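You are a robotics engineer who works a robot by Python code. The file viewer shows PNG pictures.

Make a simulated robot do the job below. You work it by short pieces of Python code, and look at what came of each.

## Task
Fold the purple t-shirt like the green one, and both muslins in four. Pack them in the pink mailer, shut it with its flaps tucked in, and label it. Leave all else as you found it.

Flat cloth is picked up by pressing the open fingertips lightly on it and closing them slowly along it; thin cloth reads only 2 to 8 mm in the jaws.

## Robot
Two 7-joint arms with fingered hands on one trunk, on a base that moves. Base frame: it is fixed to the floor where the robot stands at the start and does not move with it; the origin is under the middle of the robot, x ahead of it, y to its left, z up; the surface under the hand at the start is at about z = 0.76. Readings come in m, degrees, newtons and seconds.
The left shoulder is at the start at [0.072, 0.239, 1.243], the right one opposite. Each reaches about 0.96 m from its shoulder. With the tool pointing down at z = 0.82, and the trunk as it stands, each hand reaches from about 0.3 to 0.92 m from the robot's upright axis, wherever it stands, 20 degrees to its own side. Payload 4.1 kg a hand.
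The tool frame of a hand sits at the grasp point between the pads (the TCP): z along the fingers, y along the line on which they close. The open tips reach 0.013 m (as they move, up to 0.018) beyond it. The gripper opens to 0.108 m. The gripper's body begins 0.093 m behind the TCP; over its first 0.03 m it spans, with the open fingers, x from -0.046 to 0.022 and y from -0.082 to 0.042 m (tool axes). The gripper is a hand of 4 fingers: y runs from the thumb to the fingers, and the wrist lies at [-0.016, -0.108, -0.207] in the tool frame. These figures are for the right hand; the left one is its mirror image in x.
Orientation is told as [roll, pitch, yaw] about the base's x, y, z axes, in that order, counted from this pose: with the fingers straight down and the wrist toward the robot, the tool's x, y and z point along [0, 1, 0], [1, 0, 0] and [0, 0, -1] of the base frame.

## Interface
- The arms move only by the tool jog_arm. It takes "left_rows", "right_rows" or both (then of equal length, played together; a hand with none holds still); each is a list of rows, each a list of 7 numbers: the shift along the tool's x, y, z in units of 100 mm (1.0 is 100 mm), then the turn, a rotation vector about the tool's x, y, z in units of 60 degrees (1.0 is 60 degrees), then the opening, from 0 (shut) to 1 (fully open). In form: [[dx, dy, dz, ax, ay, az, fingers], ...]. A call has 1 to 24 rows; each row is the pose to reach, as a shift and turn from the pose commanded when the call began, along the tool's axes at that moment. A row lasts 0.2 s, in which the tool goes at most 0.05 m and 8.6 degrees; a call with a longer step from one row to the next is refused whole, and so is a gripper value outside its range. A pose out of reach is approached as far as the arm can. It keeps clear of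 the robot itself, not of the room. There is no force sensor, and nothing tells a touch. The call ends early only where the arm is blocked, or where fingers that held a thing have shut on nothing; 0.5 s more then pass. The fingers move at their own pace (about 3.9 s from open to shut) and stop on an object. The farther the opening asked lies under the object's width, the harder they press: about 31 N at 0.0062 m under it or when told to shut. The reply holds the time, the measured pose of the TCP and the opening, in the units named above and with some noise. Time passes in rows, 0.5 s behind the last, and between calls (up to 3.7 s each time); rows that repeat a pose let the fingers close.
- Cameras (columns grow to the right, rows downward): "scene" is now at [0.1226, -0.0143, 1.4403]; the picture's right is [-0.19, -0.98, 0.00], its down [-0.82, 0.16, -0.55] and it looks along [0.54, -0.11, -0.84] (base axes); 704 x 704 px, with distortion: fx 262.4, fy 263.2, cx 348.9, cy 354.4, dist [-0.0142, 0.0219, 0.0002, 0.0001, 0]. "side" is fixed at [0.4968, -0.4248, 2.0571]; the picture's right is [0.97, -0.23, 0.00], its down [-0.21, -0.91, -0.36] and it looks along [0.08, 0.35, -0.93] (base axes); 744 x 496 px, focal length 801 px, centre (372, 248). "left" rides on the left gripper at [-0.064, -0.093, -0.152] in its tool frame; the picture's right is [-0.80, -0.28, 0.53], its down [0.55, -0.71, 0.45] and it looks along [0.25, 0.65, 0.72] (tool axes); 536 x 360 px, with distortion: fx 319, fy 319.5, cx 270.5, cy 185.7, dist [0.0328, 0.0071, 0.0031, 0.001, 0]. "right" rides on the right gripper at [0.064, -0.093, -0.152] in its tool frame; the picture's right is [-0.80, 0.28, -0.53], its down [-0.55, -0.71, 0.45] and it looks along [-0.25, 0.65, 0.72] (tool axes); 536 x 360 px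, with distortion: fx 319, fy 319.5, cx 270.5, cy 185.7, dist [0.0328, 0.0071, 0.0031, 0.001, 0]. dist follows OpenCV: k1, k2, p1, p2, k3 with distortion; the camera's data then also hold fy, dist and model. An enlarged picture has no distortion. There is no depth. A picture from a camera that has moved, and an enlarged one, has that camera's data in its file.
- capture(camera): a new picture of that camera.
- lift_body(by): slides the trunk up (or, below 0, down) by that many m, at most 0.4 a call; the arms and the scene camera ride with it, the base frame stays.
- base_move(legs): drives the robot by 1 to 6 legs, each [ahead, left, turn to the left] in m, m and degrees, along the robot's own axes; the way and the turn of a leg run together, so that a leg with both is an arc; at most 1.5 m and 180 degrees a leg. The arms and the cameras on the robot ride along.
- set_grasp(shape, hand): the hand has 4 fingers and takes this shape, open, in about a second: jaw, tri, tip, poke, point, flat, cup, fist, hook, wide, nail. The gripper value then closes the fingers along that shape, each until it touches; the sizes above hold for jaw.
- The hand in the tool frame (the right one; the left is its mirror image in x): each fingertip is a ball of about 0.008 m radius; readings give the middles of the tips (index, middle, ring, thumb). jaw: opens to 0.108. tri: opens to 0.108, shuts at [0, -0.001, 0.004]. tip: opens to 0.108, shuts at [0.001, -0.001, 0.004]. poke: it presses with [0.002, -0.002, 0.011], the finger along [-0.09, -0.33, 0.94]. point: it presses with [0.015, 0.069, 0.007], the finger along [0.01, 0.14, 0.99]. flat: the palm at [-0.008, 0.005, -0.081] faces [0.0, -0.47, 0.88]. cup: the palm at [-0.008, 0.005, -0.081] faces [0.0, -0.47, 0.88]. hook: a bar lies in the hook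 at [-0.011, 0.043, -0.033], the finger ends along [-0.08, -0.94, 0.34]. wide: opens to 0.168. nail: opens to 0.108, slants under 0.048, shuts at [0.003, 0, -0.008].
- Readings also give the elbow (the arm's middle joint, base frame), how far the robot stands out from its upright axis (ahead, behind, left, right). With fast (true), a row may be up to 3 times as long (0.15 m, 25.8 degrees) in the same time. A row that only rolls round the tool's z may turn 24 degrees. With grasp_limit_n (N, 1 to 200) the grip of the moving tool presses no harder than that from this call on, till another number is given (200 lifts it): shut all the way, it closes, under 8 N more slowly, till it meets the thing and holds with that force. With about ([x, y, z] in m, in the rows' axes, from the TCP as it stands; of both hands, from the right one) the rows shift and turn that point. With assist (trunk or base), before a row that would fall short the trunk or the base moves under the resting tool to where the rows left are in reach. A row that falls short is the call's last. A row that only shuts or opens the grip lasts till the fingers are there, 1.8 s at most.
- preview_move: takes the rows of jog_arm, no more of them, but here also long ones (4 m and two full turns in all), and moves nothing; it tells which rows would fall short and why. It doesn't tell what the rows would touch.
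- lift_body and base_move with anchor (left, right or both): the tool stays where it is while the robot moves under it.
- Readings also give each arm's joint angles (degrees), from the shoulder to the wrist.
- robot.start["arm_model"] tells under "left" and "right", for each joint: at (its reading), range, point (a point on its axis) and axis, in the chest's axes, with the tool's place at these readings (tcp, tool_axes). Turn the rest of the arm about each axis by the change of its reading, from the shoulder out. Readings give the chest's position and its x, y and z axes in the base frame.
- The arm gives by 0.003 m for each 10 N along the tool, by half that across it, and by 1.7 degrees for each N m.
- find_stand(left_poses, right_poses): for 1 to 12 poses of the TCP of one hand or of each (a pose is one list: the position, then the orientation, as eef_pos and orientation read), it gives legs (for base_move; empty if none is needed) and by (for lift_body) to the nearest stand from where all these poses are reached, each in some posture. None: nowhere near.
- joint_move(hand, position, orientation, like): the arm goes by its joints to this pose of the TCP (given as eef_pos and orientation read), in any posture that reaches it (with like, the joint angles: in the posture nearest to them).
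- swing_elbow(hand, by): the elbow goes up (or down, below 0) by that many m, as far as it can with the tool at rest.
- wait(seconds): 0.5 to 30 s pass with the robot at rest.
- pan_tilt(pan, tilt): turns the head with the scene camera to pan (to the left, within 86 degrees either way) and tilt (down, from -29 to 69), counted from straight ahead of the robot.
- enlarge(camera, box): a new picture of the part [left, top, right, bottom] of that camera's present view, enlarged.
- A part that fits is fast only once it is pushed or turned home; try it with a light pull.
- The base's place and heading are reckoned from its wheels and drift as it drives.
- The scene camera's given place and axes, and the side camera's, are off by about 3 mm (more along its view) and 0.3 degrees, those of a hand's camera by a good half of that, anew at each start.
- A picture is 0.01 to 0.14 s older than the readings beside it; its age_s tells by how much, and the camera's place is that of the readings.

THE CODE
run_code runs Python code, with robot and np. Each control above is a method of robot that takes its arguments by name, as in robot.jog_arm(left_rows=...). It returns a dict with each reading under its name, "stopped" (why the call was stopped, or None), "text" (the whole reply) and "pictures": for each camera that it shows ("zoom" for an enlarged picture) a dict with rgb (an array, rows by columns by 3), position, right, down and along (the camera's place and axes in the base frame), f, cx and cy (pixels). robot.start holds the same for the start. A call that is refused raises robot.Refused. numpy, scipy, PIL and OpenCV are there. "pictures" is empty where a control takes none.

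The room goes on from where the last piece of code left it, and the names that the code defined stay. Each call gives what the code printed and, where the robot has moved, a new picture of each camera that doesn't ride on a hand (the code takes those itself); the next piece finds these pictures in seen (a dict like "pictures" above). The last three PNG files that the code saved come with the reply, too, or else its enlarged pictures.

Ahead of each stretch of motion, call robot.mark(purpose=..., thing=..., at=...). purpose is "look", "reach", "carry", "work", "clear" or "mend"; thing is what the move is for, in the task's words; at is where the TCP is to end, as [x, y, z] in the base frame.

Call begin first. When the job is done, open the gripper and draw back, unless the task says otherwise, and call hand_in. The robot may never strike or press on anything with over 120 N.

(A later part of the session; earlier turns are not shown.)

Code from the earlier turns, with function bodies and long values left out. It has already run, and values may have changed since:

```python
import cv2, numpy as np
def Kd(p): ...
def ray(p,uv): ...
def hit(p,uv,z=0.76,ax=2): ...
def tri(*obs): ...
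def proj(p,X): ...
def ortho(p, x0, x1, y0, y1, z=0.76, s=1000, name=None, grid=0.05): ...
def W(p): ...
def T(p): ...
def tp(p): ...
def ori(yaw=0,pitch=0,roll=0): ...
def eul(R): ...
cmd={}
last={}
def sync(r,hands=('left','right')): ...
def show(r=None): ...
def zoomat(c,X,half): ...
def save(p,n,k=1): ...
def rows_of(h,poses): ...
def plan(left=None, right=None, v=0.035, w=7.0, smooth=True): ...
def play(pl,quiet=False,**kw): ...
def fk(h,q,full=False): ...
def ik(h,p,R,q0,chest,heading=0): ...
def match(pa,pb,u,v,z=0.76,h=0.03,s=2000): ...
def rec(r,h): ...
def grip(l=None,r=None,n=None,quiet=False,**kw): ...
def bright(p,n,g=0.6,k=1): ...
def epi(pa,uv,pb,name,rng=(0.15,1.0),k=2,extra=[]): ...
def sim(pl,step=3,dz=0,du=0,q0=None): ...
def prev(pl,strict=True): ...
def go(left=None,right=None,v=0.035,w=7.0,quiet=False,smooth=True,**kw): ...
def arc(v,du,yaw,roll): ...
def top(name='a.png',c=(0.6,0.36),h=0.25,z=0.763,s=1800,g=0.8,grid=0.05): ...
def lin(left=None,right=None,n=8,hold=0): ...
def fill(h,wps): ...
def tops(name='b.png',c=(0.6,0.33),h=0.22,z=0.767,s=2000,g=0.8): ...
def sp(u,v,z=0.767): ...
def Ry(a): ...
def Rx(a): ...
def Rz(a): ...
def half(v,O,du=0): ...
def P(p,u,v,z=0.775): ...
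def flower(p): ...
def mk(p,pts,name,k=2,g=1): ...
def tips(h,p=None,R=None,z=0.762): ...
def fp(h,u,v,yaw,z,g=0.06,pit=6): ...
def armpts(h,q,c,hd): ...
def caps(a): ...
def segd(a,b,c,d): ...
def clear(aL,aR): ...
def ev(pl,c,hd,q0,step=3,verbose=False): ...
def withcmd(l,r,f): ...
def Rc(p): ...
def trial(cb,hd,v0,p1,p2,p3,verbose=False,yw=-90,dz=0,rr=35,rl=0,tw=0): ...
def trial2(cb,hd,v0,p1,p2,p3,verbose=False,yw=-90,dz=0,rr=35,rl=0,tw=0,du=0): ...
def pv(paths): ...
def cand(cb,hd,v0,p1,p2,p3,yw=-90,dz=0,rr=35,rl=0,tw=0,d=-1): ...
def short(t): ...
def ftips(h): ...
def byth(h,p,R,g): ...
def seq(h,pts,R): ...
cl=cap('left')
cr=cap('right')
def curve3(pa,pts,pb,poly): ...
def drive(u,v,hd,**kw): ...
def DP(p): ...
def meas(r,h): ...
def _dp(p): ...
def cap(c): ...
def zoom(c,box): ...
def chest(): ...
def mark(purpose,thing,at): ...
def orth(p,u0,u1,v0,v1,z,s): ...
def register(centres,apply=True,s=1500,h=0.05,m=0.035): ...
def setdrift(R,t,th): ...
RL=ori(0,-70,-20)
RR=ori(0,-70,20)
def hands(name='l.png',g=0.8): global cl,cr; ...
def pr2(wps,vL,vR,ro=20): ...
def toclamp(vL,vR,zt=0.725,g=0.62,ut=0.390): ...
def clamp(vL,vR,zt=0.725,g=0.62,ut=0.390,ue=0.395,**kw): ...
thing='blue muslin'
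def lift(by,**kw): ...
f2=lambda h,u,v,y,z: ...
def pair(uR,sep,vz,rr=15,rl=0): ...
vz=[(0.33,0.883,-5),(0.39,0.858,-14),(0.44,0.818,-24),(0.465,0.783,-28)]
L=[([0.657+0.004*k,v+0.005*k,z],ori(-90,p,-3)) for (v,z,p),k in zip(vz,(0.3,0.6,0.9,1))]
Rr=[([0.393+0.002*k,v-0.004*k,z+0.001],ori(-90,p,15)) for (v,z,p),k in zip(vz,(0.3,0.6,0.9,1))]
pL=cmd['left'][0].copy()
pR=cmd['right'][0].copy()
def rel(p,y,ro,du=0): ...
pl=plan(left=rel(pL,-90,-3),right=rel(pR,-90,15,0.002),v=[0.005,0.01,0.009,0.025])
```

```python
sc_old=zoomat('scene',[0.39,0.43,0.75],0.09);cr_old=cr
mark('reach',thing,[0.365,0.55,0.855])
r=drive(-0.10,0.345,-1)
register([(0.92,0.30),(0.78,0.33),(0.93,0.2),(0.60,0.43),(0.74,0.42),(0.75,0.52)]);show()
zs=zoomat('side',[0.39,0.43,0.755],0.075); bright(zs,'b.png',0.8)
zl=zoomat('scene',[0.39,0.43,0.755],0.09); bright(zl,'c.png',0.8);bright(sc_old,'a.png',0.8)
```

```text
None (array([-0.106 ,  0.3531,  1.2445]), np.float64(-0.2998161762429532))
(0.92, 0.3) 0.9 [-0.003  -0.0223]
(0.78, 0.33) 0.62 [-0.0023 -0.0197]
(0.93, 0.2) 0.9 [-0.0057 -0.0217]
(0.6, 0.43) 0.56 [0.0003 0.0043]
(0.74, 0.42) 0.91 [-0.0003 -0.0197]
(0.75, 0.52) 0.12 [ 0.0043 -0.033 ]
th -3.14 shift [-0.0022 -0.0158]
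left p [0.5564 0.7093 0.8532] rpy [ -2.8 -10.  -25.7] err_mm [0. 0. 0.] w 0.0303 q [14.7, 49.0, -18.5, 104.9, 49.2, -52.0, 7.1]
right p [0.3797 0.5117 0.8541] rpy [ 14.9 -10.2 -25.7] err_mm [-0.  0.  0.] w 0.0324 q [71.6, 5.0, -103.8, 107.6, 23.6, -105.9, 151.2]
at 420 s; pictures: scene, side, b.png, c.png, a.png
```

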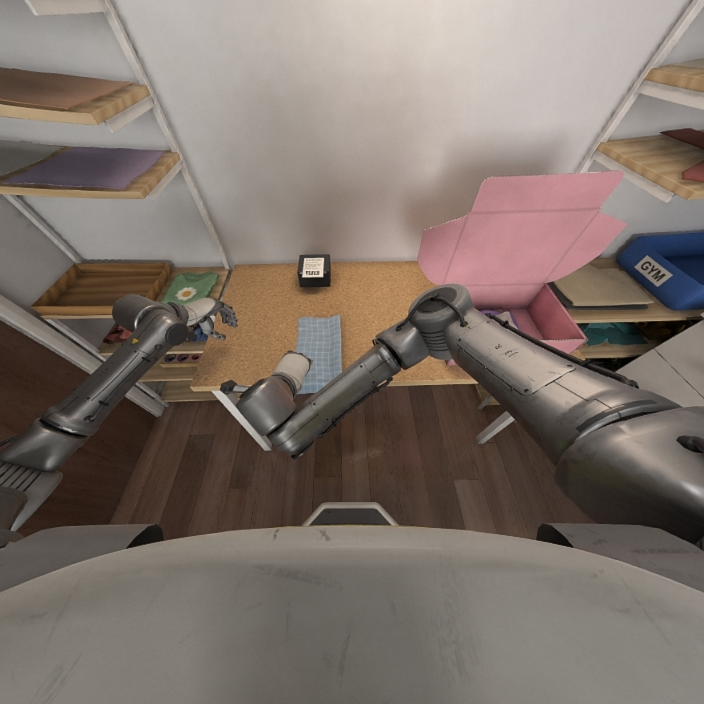

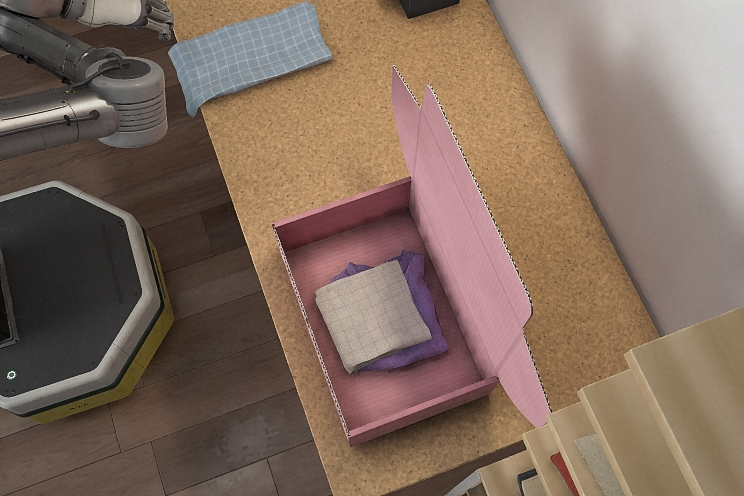

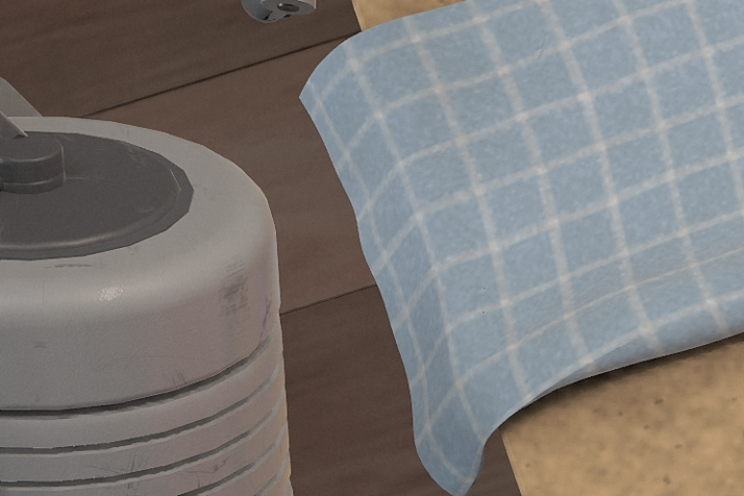

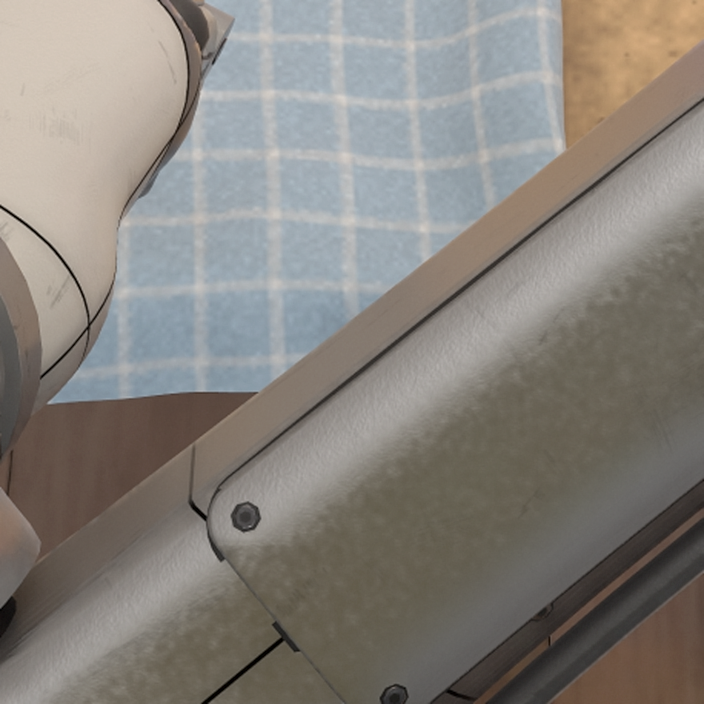

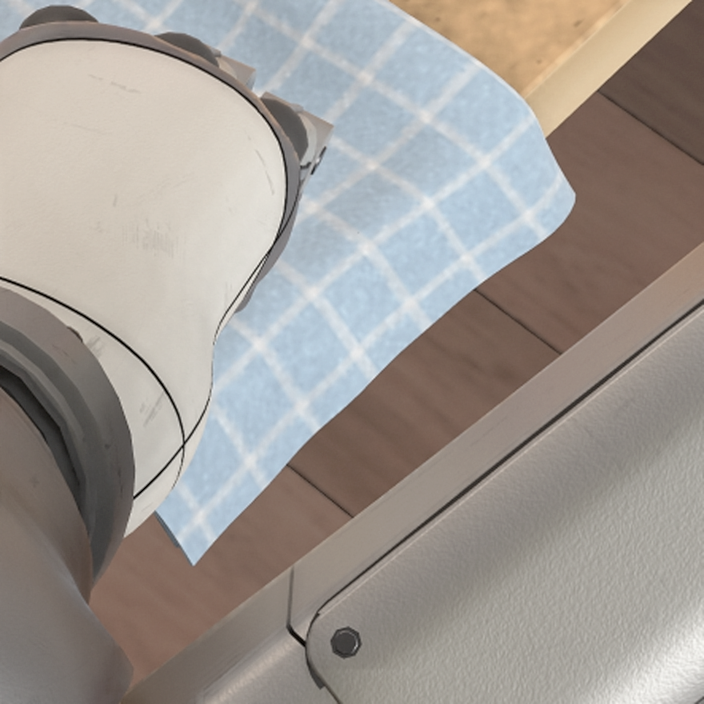

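```python
register([(0.92,0.30),(0.80,0.34),(0.93,0.2),(0.745,0.42)])
register([(0.92,0.30),(0.80,0.34),(0.93,0.2),(0.745,0.42)],apply=False);show();print(chest())
print('left corner',tri((sc_old,(193,566)),(zs,(299,97))),'fold corner',tri((sc_old,(575,200)),(zs,(460,496))),tri((sc_old,(545,238)),(zs,(417,445))))
print(hit(zs,(360,33),0.762),hit(zs,(502,428),0.762))
top('a.png',c=(0.6,0.45),h=0.36,z=0.761,s=1300)
```

```text
(0.92, 0.3) 0.81 [0.0003 0.0003]
(0.8, 0.34) 0.62 [-0.0003 -0.0043]
(0.93, 0.2) 0.81 [0.0037 0.0017]
(0.745, 0.42) 0.78 [-0.003  -0.0063]
th 2.05 shift [ 0.0002 -0.0022]
(0.92, 0.3) 0.97 [-0.0003 -0.0003]
(0.8, 0.34) 0.8 [ 0.0003 -0.0003]
(0.93, 0.2) 0.98 [-0.001   0.0003]
(0.745, 0.42) 0.72 [ 0.0003 -0.001 ]
th -0.05 shift [-0.0002 -0.0003]
left p [0.5426 0.6964 0.8532] rpy [ -2.8 -10.  -23.7] err_mm [0. 0. 0.] w 0.0303 q [14.7, 49.0, -18.5, 104.9, 49.2, -52.0, 7.1]
right p [0.3731 0.4926 0.8541] rpy [ 14.9 -10.2 -23.7] err_mm [0. 0. 0.] w 0.0324 q [71.6, 5.0, -103.8, 107.6, 23.6, -105.9, 151.2]
(array([-0.1077,  0.3502,  1.2445]), np.float64(-1.3869829344954827))
left corner (array([0.3819, 0.4984, 0.745 ]), np.float64(0.00012468019629427012)) fold corner (array([0.3891, 0.3523, 0.7334]), np.float64(0.0007375447976587855)) (array([0.3827, 0.3696, 0.7407]), np.float64(9.623799079541889e-05))
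[0.4061 0.5016 0.762 ] [0.4088 0.3526 0.762 ]
at 420 s; pictures: a.png
```

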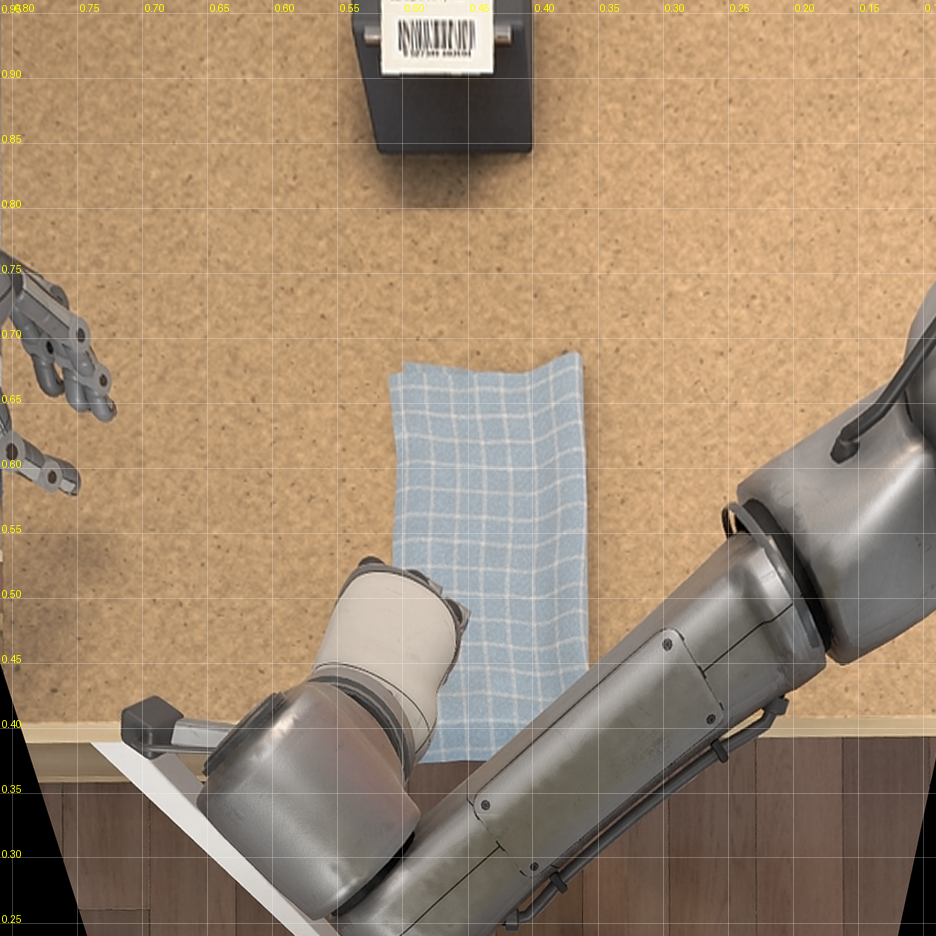

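```python
vl,vr=0.482,0.371
L=[([0.43,0.63,0.86],ori(-15,-25,-8),0.45),([0.345,0.54,0.80],ori(-4,-55,-18),0.6),byth('left',[0.350,vl+0.016,0.718],RL,0.6),byth('left',[0.388,vl+0.004,0.716],RL,0.6)]
Rr=[([0.385,0.40,0.87],ori(8,-15,15),0.45),([0.34,0.35,0.80],ori(4,-50,20),0.6),byth('right',[0.350,vr-0.016,0.716],RR,0.62),byth('right',[0.390,vr-0.004,0.713],RR,0.62)]
pl=plan(left=L,right=Rr);prev(pl)
mark('reach',thing,Rr[-1][0]);r=play(pl);hands()
```

```text
left p [0.3984 0.4849 0.7537] rpy [-20.4 -70.1   0.2] err_mm [ 0.6  0.3 -0.2] w 0.0654 q [-14.9, 10.9, -28.4, 88.3, 17.4, 38.9, -7.0]
right p [0.4003 0.3682 0.752 ] rpy [ 20.8 -70.   -0.7] err_mm [ 0.1 -0.3  0.1] w 0.0663 q [37.3, 17.0, -111.0, 64.9, -73.3, -92.7, 148.9]
at 425 s; pictures: scene, side, l.png
```

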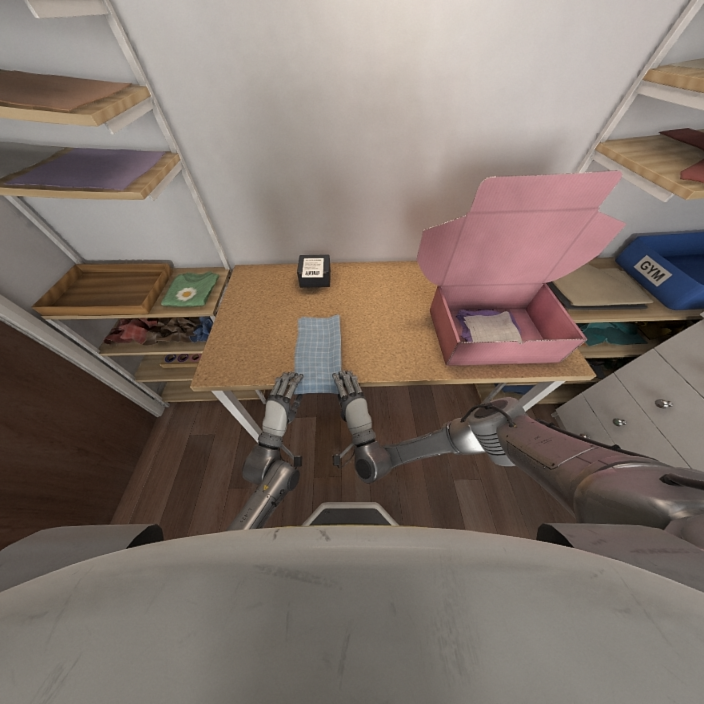

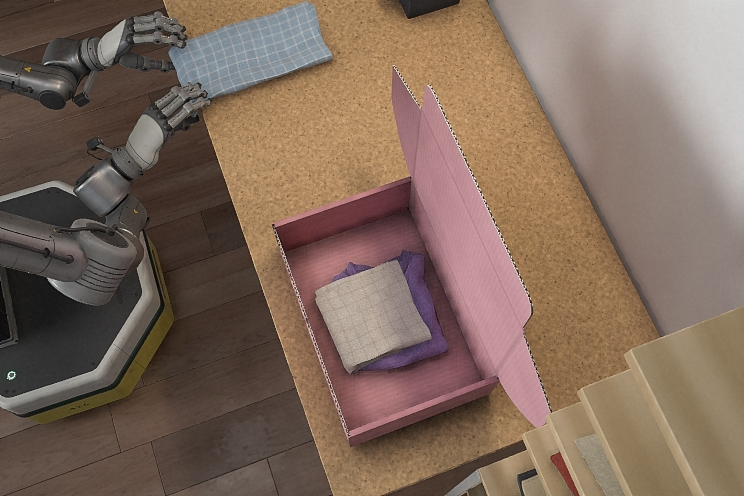

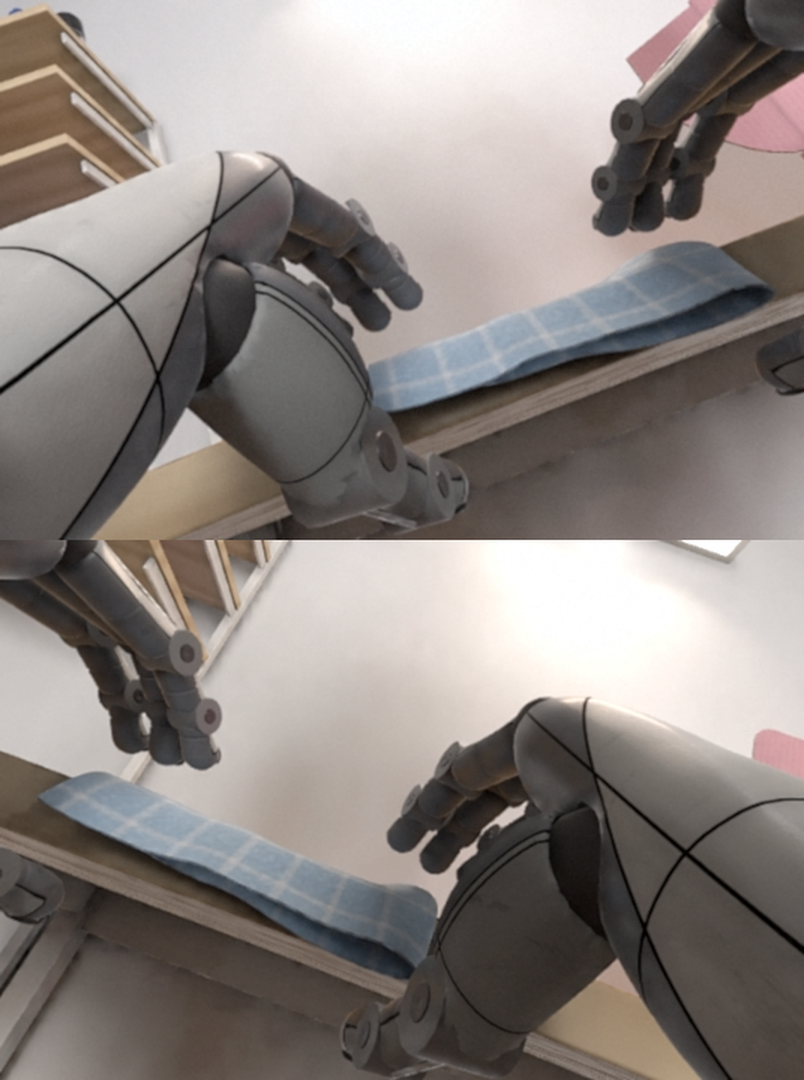

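```python
k=1.5
E=curve3(cr,[(x/k,(y-540)/k) for x,y in[(408,978),(385,974),(350,962),(300,942),(260,913),(200,882),(160,860)]],cl,np.array([(772,298),(745,311),(700,329),(655,345),(610,354),(560,364),(520,379),(480,387),(430,402),(390,412)])/k);print(E.round(4))
E=curve3(cr,[(x/k,(y-540)/k) for x,y in[(410,962),(380,943),(330,920),(270,900),(200,873),(120,845),(70,820)]],cl,np.array([(772,290),(745,287),(700,305),(655,321),(610,334),(560,348),(520,367),(480,385),(430,402),(390,412)])/k);print(E.round(4))
print(tri((cr,(38/k,258/k)),(zs,(299,97))))
bright(zoomat('right',[0.39,0.485,0.745],0.03),'a.png',0.6,1.5);bright(zoomat('left',[0.39,0.37,0.745],0.03),'b.png',0.6,1.5)
```

```text
[[0.4594 0.3505 0.7358 0.0001]
 [0.4305 0.3634 0.7333 0.0011]
 [0.4008 0.3789 0.7314 0.0013]
 [0.3696 0.3951 0.73   0.0011]
 [0.3277 0.4011 0.7295 0.    ]
 [0.3698 0.4316 0.7349 0.    ]
 [0.3883 0.4544 0.7387 0.    ]]
[[0.3868 0.3592 0.7365 0.0001]
 [0.3736 0.3716 0.7375 0.0001]
 [0.4167 0.393  0.7433 0.    ]
 [0.3287 0.4005 0.7331 0.    ]
 [0.3112 0.4116 0.7313 0.    ]
 [0.2965 0.4204 0.7295 0.    ]
 [0.2905 0.4259 0.7298 0.    ]]
(array([0.3819, 0.499 , 0.7435]), np.float64(0.00044078564355153315))
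at 425 s; pictures: a.png, b.png
```

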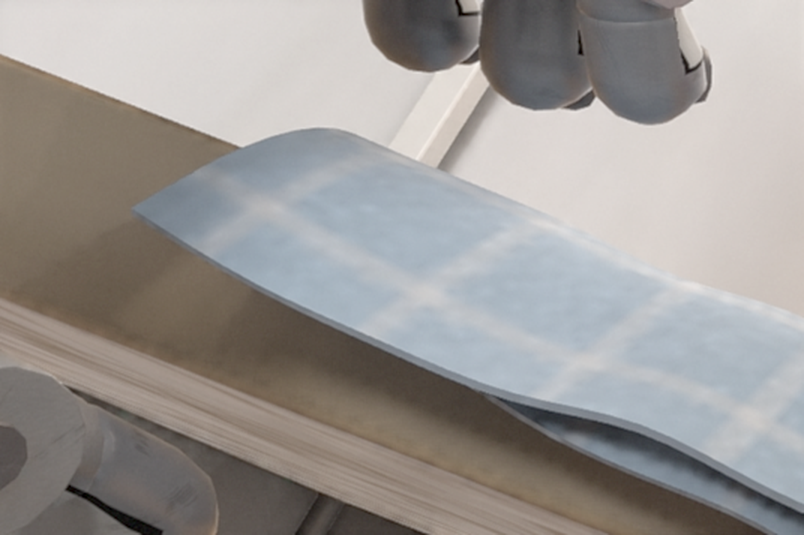

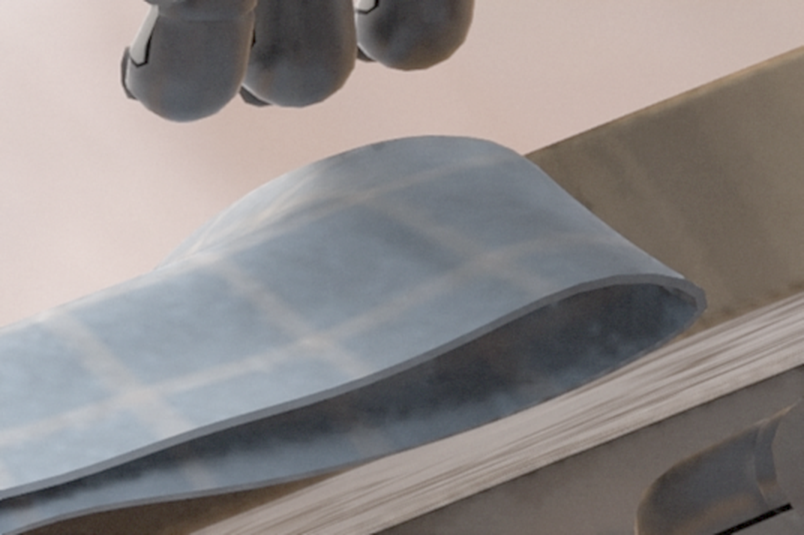

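```python
pl={'left':seq('left',[([0.388,vl+0.004,0.716],0.6,0),([0.395,vl+0.001,0.728],0.52,2),([0.3955,vl,0.742],0.42,2),([0.3955,vl,0.750],0.32,2),([0.3955,vl,0.754],0.25,2)],RL),
    'right':seq('right',[([0.390,vr-0.004,0.713],0.62,0),([0.399,0.356,0.720],0.58,2),([0.3965,0.356,0.738],0.48,2),([0.3965,0.360,0.751],0.38,2),([0.3965,0.370,0.754],0.28,2)],RR)}
prev(pl);mark('reach',thing,pl['right'][-1][0]);r=play(pl,grasp_limit_n=14);hands()
bright(zoomat('right',[0.39,0.485,0.765],0.03),'a.png',0.6,1.5);bright(zoomat('left',[0.39,0.37,0.765],0.03),'b.png',0.6,1.5)
```

```text
left p [0.4002 0.4827 0.775 ] rpy [-20.3 -70.1   0.2] err_mm [ 0.2  0.1 -0.2] w 0.0261 q [-16.1, 10.6, -27.5, 93.0, 16.8, 35.0, -7.2]
right p [0.4017 0.3699 0.7764] rpy [ 20.8 -70.   -0.7] err_mm [ 0.2  0.3 -0.3] w 0.0321 q [38.6, 19.1, -109.7, 70.7, -73.4, -92.3, 145.2]
at 427 s; pictures: scene, side, l.png, a.png, b.png
```

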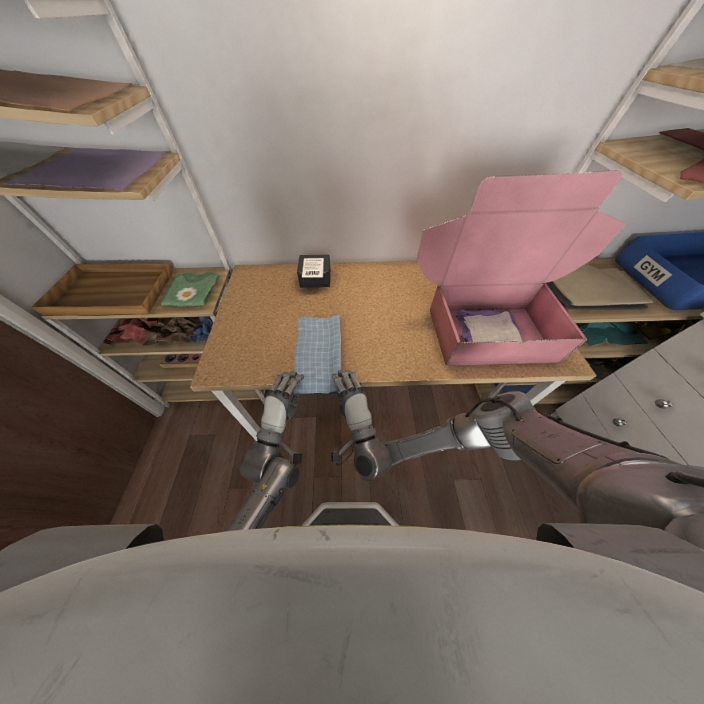

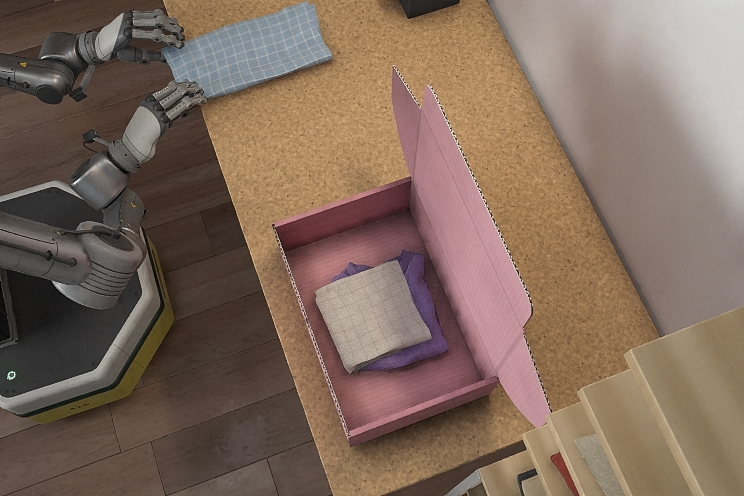

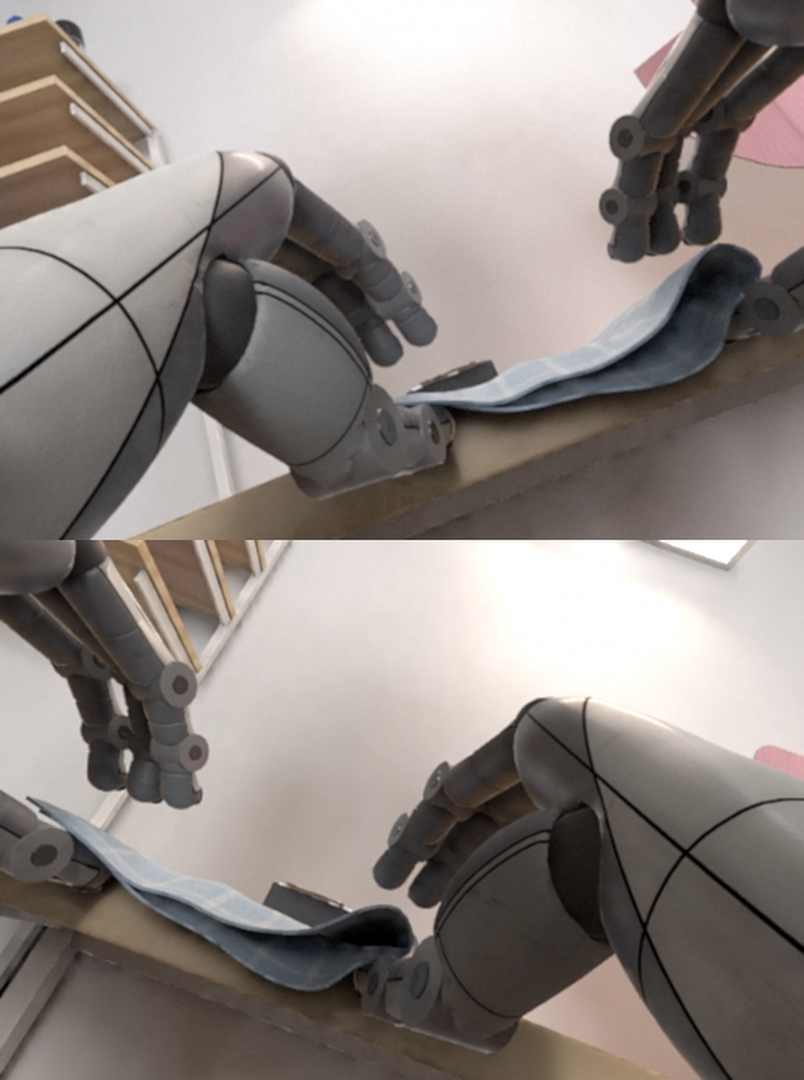

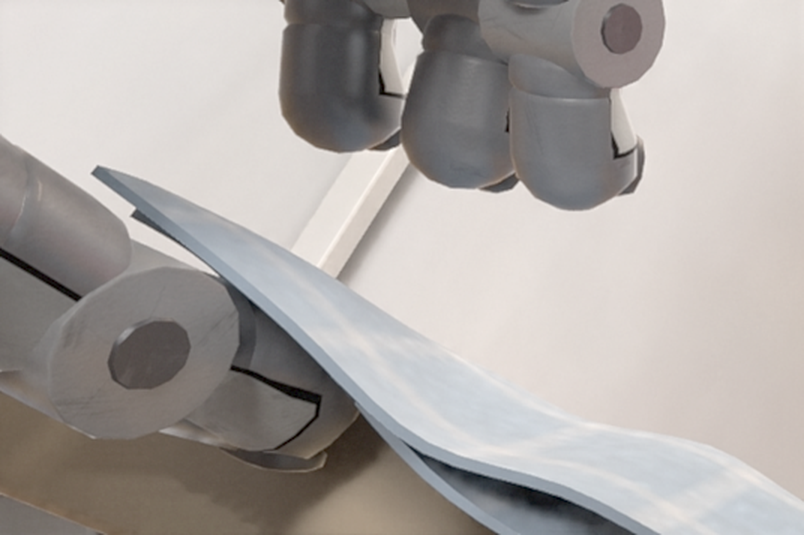

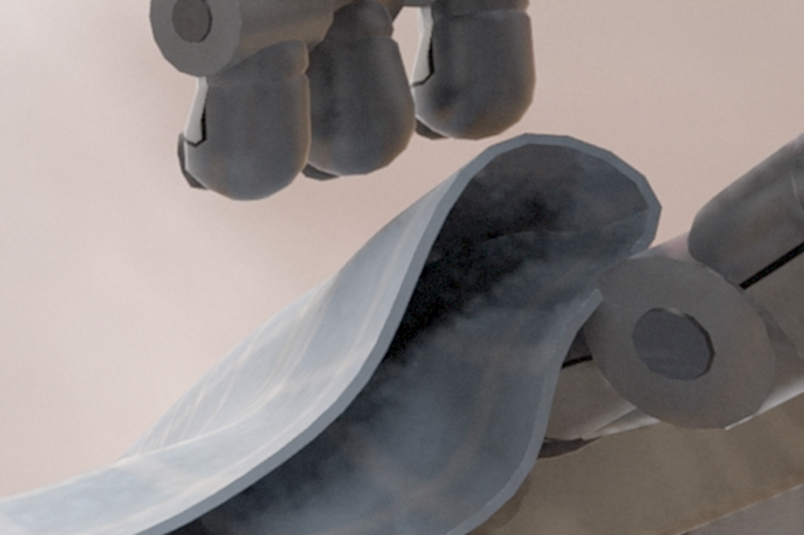

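```python
k=1.5
print(tri((cl,(761/k,265/k)),(cr,(413/k,402/k))),ftips('right'))
bright(zoomat('side',[0.39,0.37,0.765],0.035),'a.png',0.6,1.2);bright(zoomat('scene',[0.39,0.37,0.765],0.035),'b.png',0.6)
```

```text
(array([0.3747, 0.3634, 0.7652]), np.float64(0.0010066063571783756)) [[0.4089 0.3778 0.7962]
 [0.4155 0.361  0.796 ]
 [0.4185 0.3434 0.7928]
 [0.3969 0.369  0.7535]]
at 427 s; pictures: a.png, b.png
```

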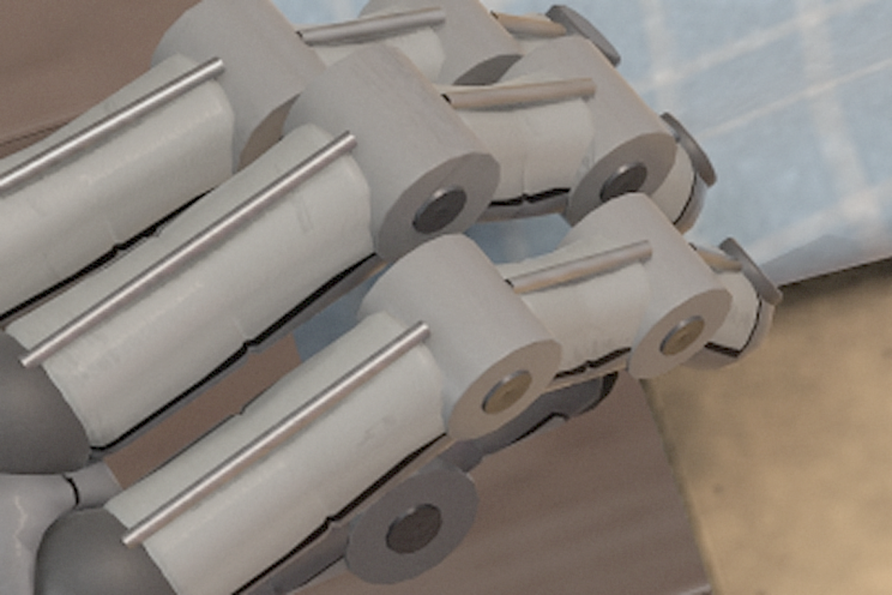

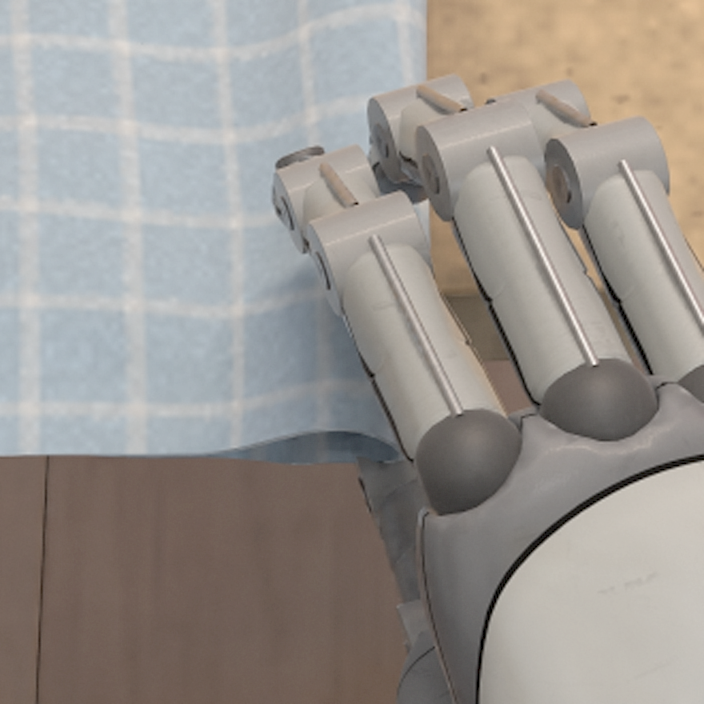

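```python
pl={'left':seq('left',[([0.3955,vl,0.754],0.25,0),([0.395,vl,0.760],0.0,5),([0.395,vl,0.760],0.0,2)],RL),
    'right':seq('right',[([0.3965,0.370,0.754],0.28,0),([0.396,0.374,0.760],0.0,5),([0.396,0.374,0.760],0.0,2)],RR)}
r=play(pl,grasp_limit_n=14);hands()
vL,vR=cmd['left'][0][1],cmd['right'][0][1];print(vL,vR)
L,Rr=pr2([(0.378,0.81,-45),(0.362,0.865,-15),(0.351,0.908,10)],vL+0.002,vR-0.003)
pl=plan(left=L,right=Rr,v=0.02,w=8);prev(pl)
mark('work',thing,Rr[-1][0]);r=play(pl)
tops('b.png',c=(0.50,0.40),h=0.2,z=0.764,s=1800);top('a.png',c=(0.50,0.44),h=0.2,z=0.764,s=1800);hands('c.png')
```

```text
left p [0.396  0.4842 0.7702] rpy [-20.3 -70.2   0.2] err_mm [0.3 0.2 0.9] w 0.0 q [-16.2, 10.8, -27.8, 92.2, 16.8, 36.2, -7.1]
right p [0.3968 0.3717 0.7697] rpy [ 20.8 -70.   -0.7] err_mm [ 0.  -0.3  0.4] w 0.0 q [37.8, 18.3, -109.8, 69.4, -73.9, -92.5, 145.7]
0.4839657530507629 0.3720342469492371
left p [0.3504 0.4863 0.9088] rpy [-19.8  10.   -0.2] err_mm [-0.6  0.4  0.8] w 0.0 q [7.5, 13.9, -19.0, 140.0, 18.8, -107.5, 45.3]
right p [0.3514 0.3686 0.9087] rpy [20.1  9.7 -0.3] err_mm [ 0.4 -0.4  0.7] w 0.0 q [56.5, 37.6, -82.7, 133.4, 26.2, -82.2, 115.2]
at 432 s; pictures: scene, side, b.png, a.png, c.png
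```

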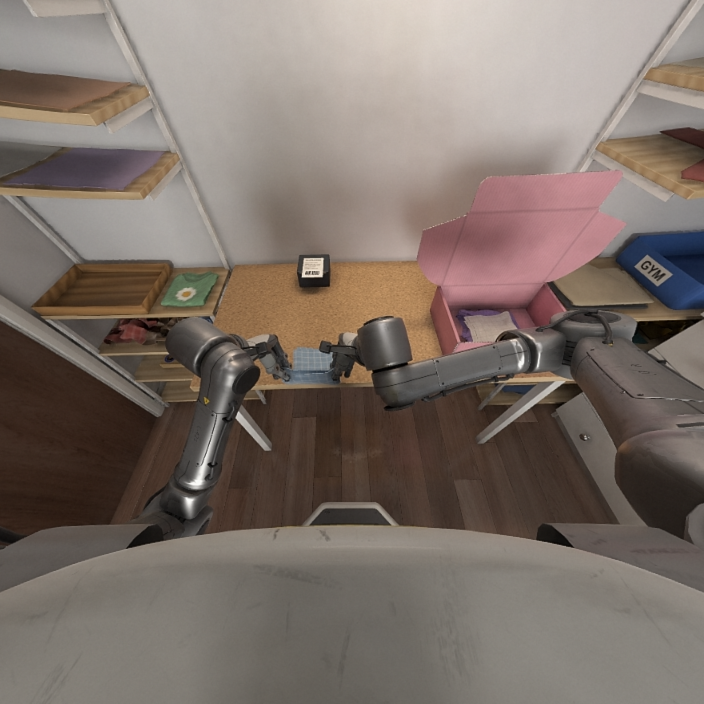

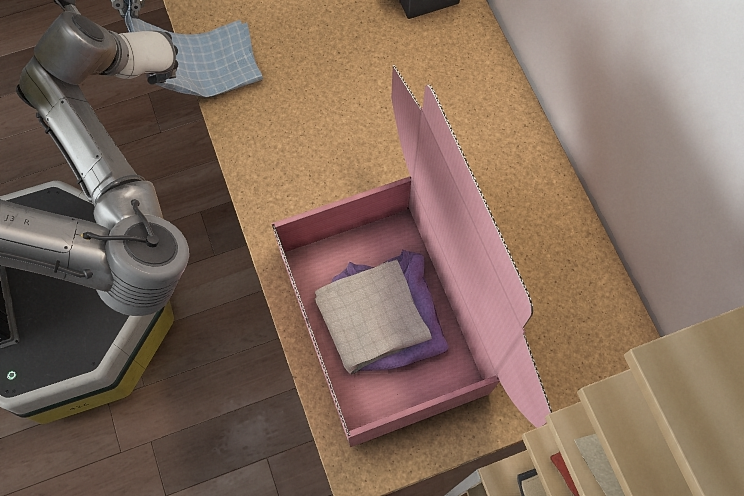

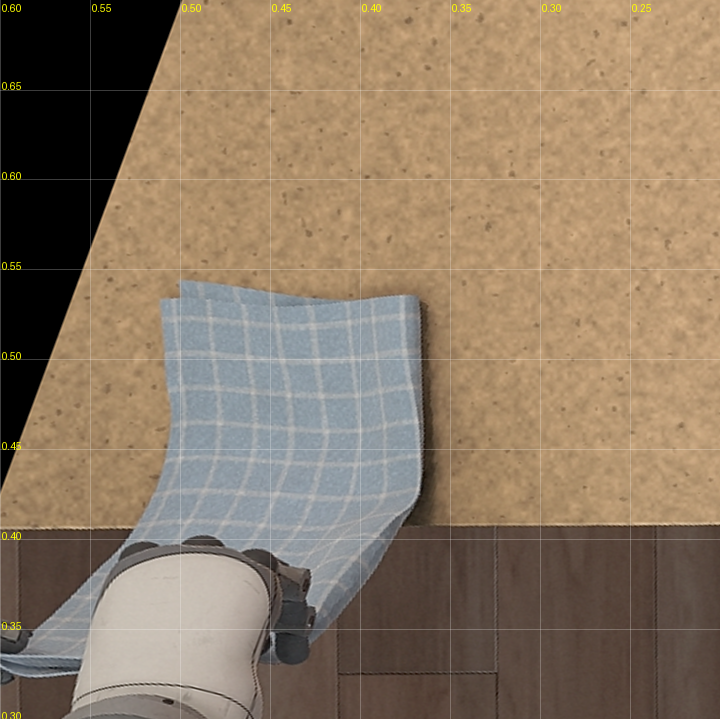

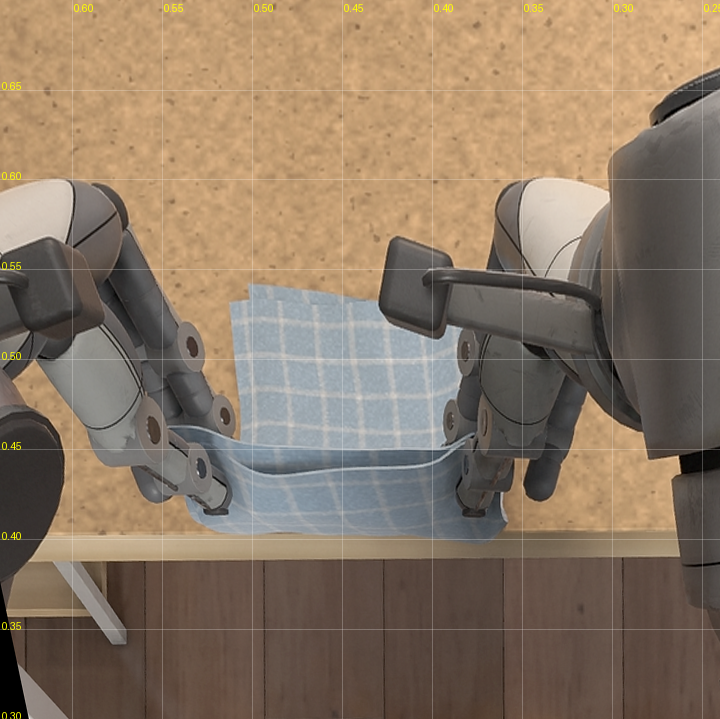

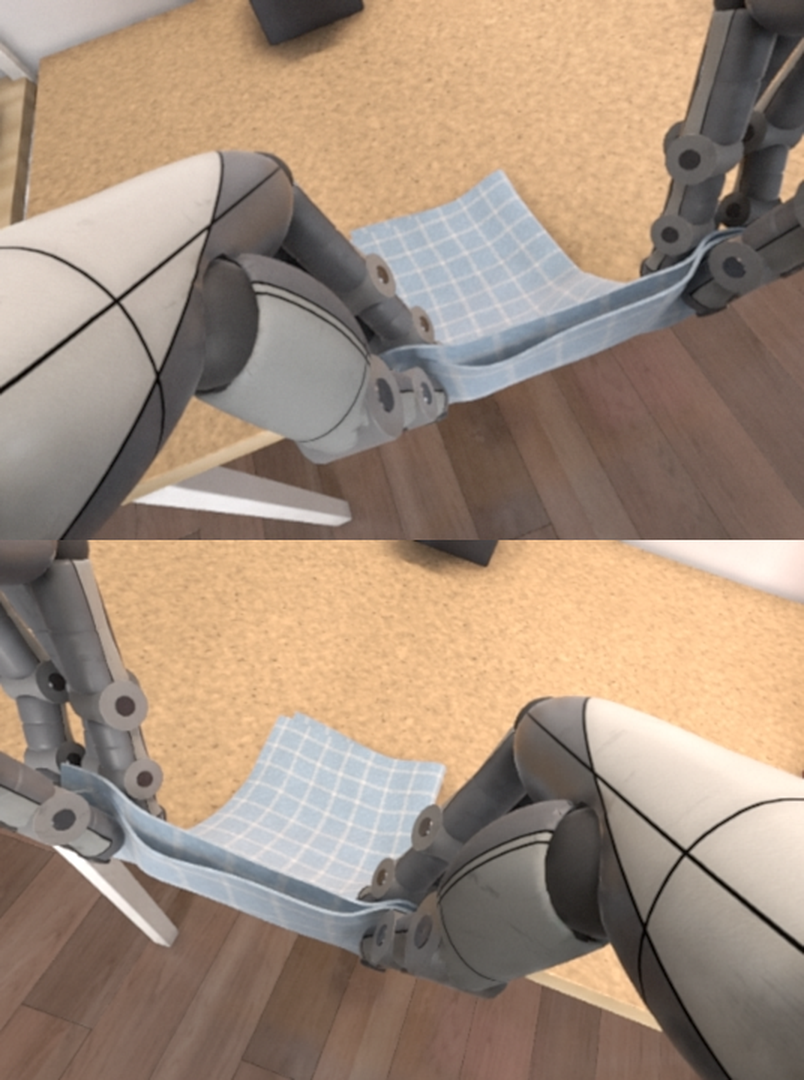

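```python
L,Rr=pr2([(0.344,0.922,12),(0.36,0.895,14),(0.39,0.885,15),(0.43,0.863,20)],0.488,0.372)
pl=plan(left=L,right=Rr,v=[0.008,0.016,0.018,0.02],smooth=False);prev(pl)
mark('work',thing,Rr[-1][0]);r=play(pl)
tops('b.png',c=(0.48,0.42),h=0.15,z=0.764,s=2400);hands()
ortho(zoomat('left',[0.51,0.43,0.764],0.08),0.42,0.60,0.33,0.53,0.764,3000,'a.png',0.02)
```

```text
left p [0.4293 0.4882 0.8633] rpy [-19.9  20.   -0.2] err_mm [-0.7  0.2  0.3] w 0.0 q [17.1, 13.6, -14.6, 118.6, 26.8, -105.0, 43.4]
right p [0.4296 0.3716 0.8638] rpy [20.2 19.9  0.1] err_mm [-0.4 -0.4  0.8] w 0.0 q [58.9, 35.7, -78.8, 114.0, 43.8, -68.4, 102.6]
at 434 s; pictures: scene, side, b.png, l.png, a.png
```

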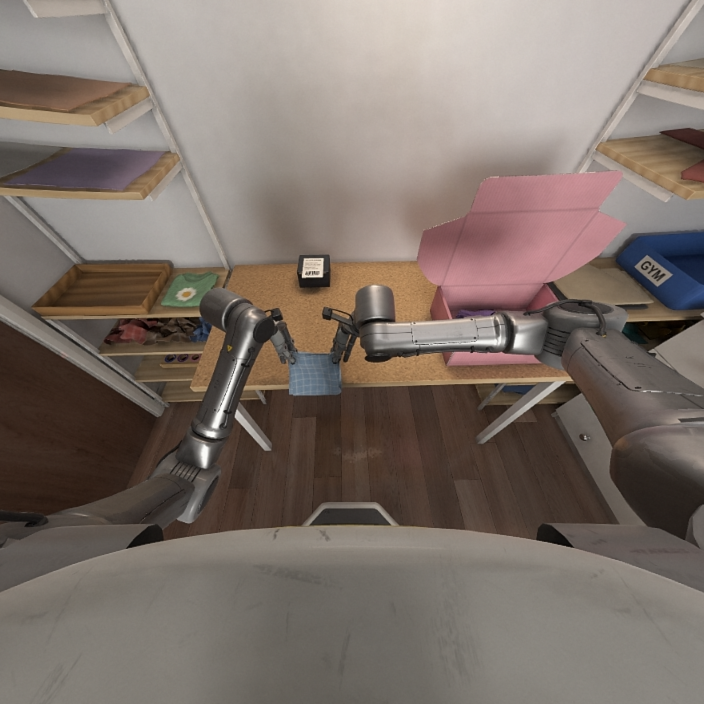

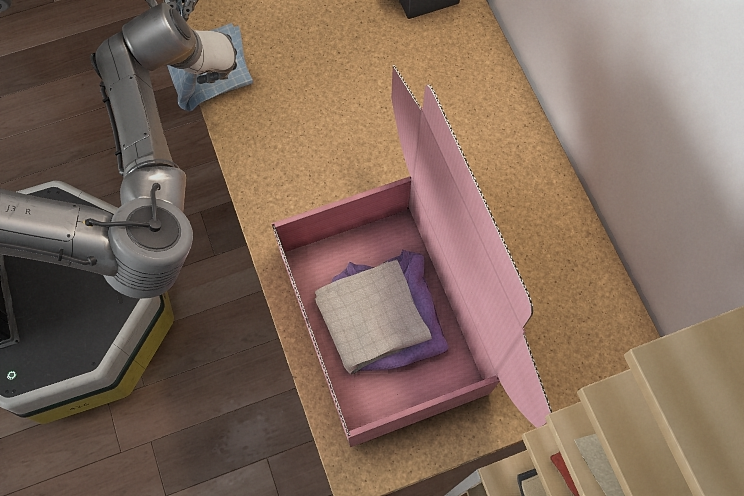

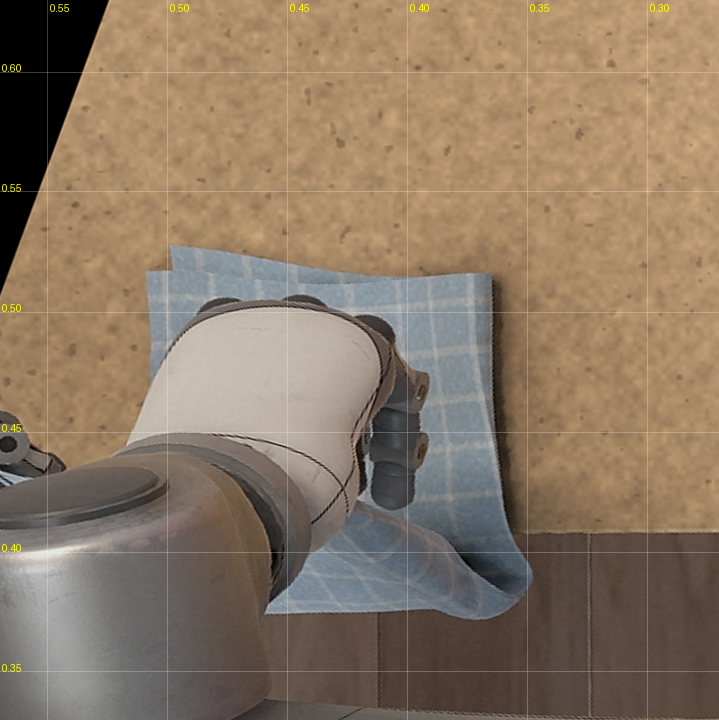

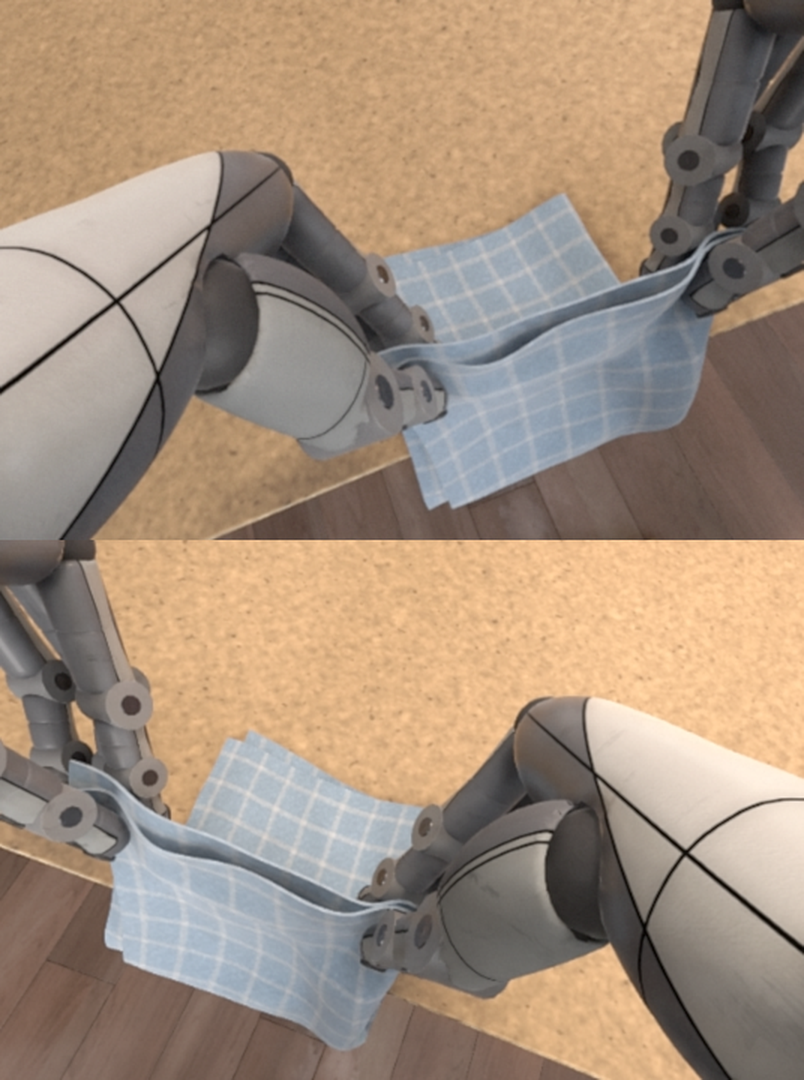

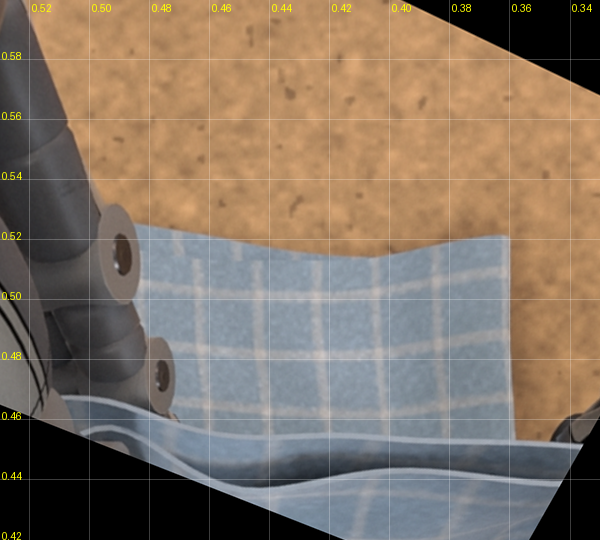

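```python
L=[([0.466,0.488,0.825],ori(0,27,-20)),([0.486,0.488,0.790],ori(0,30,-20))]
Rr=[([0.462,0.373,0.827],ori(0,27,20)),([0.480,0.373,0.793],ori(0,30,20))]
pl=plan(left=L,right=Rr,v=0.02);prev(pl);r=play(pl,quiet=True)
pL=cmd['left'][0].copy();pR=cmd['right'][0].copy()
def rel(p,ro):
    return [(p+[0,0,0.002],ori(0,30,ro),0.17),(p+[0.034,0,0.007],ori(0,28,ro),0.24),(p+[0.035,-np.sign(ro)*0.01,0.07],ori(0,10,ro),0.35)]
pl=plan(left=rel(pL,-20),right=rel(pR,20),v=[0.01,0.009,0.025]);prev(pl)
mark('clear',thing,pl['right'][-1][0]);r=play(pl)
tops('b.png',c=(0.48,0.42),h=0.15,z=0.77,s=2400);top('a.png',c=(0.48,0.44),h=0.15,z=0.77,s=2400);hands()
```

```text
left p [0.5212 0.4984 0.8604] rpy [-19.9  10.    0.3] err_mm [0.2 0.4 0.4] w 0.0342 q [22.5, 15.0, -13.9, 106.9, 24.3, -90.1, 38.0]
right p [0.5156 0.3632 0.8632] rpy [20.1 10.  -0.1] err_mm [0.6 0.2 0.2] w 0.0336 q [60.1, 34.3, -78.8, 103.3, 37.0, -61.2, 97.8]
at 439 s; pictures: scene, side, b.png, a.png, l.png
```

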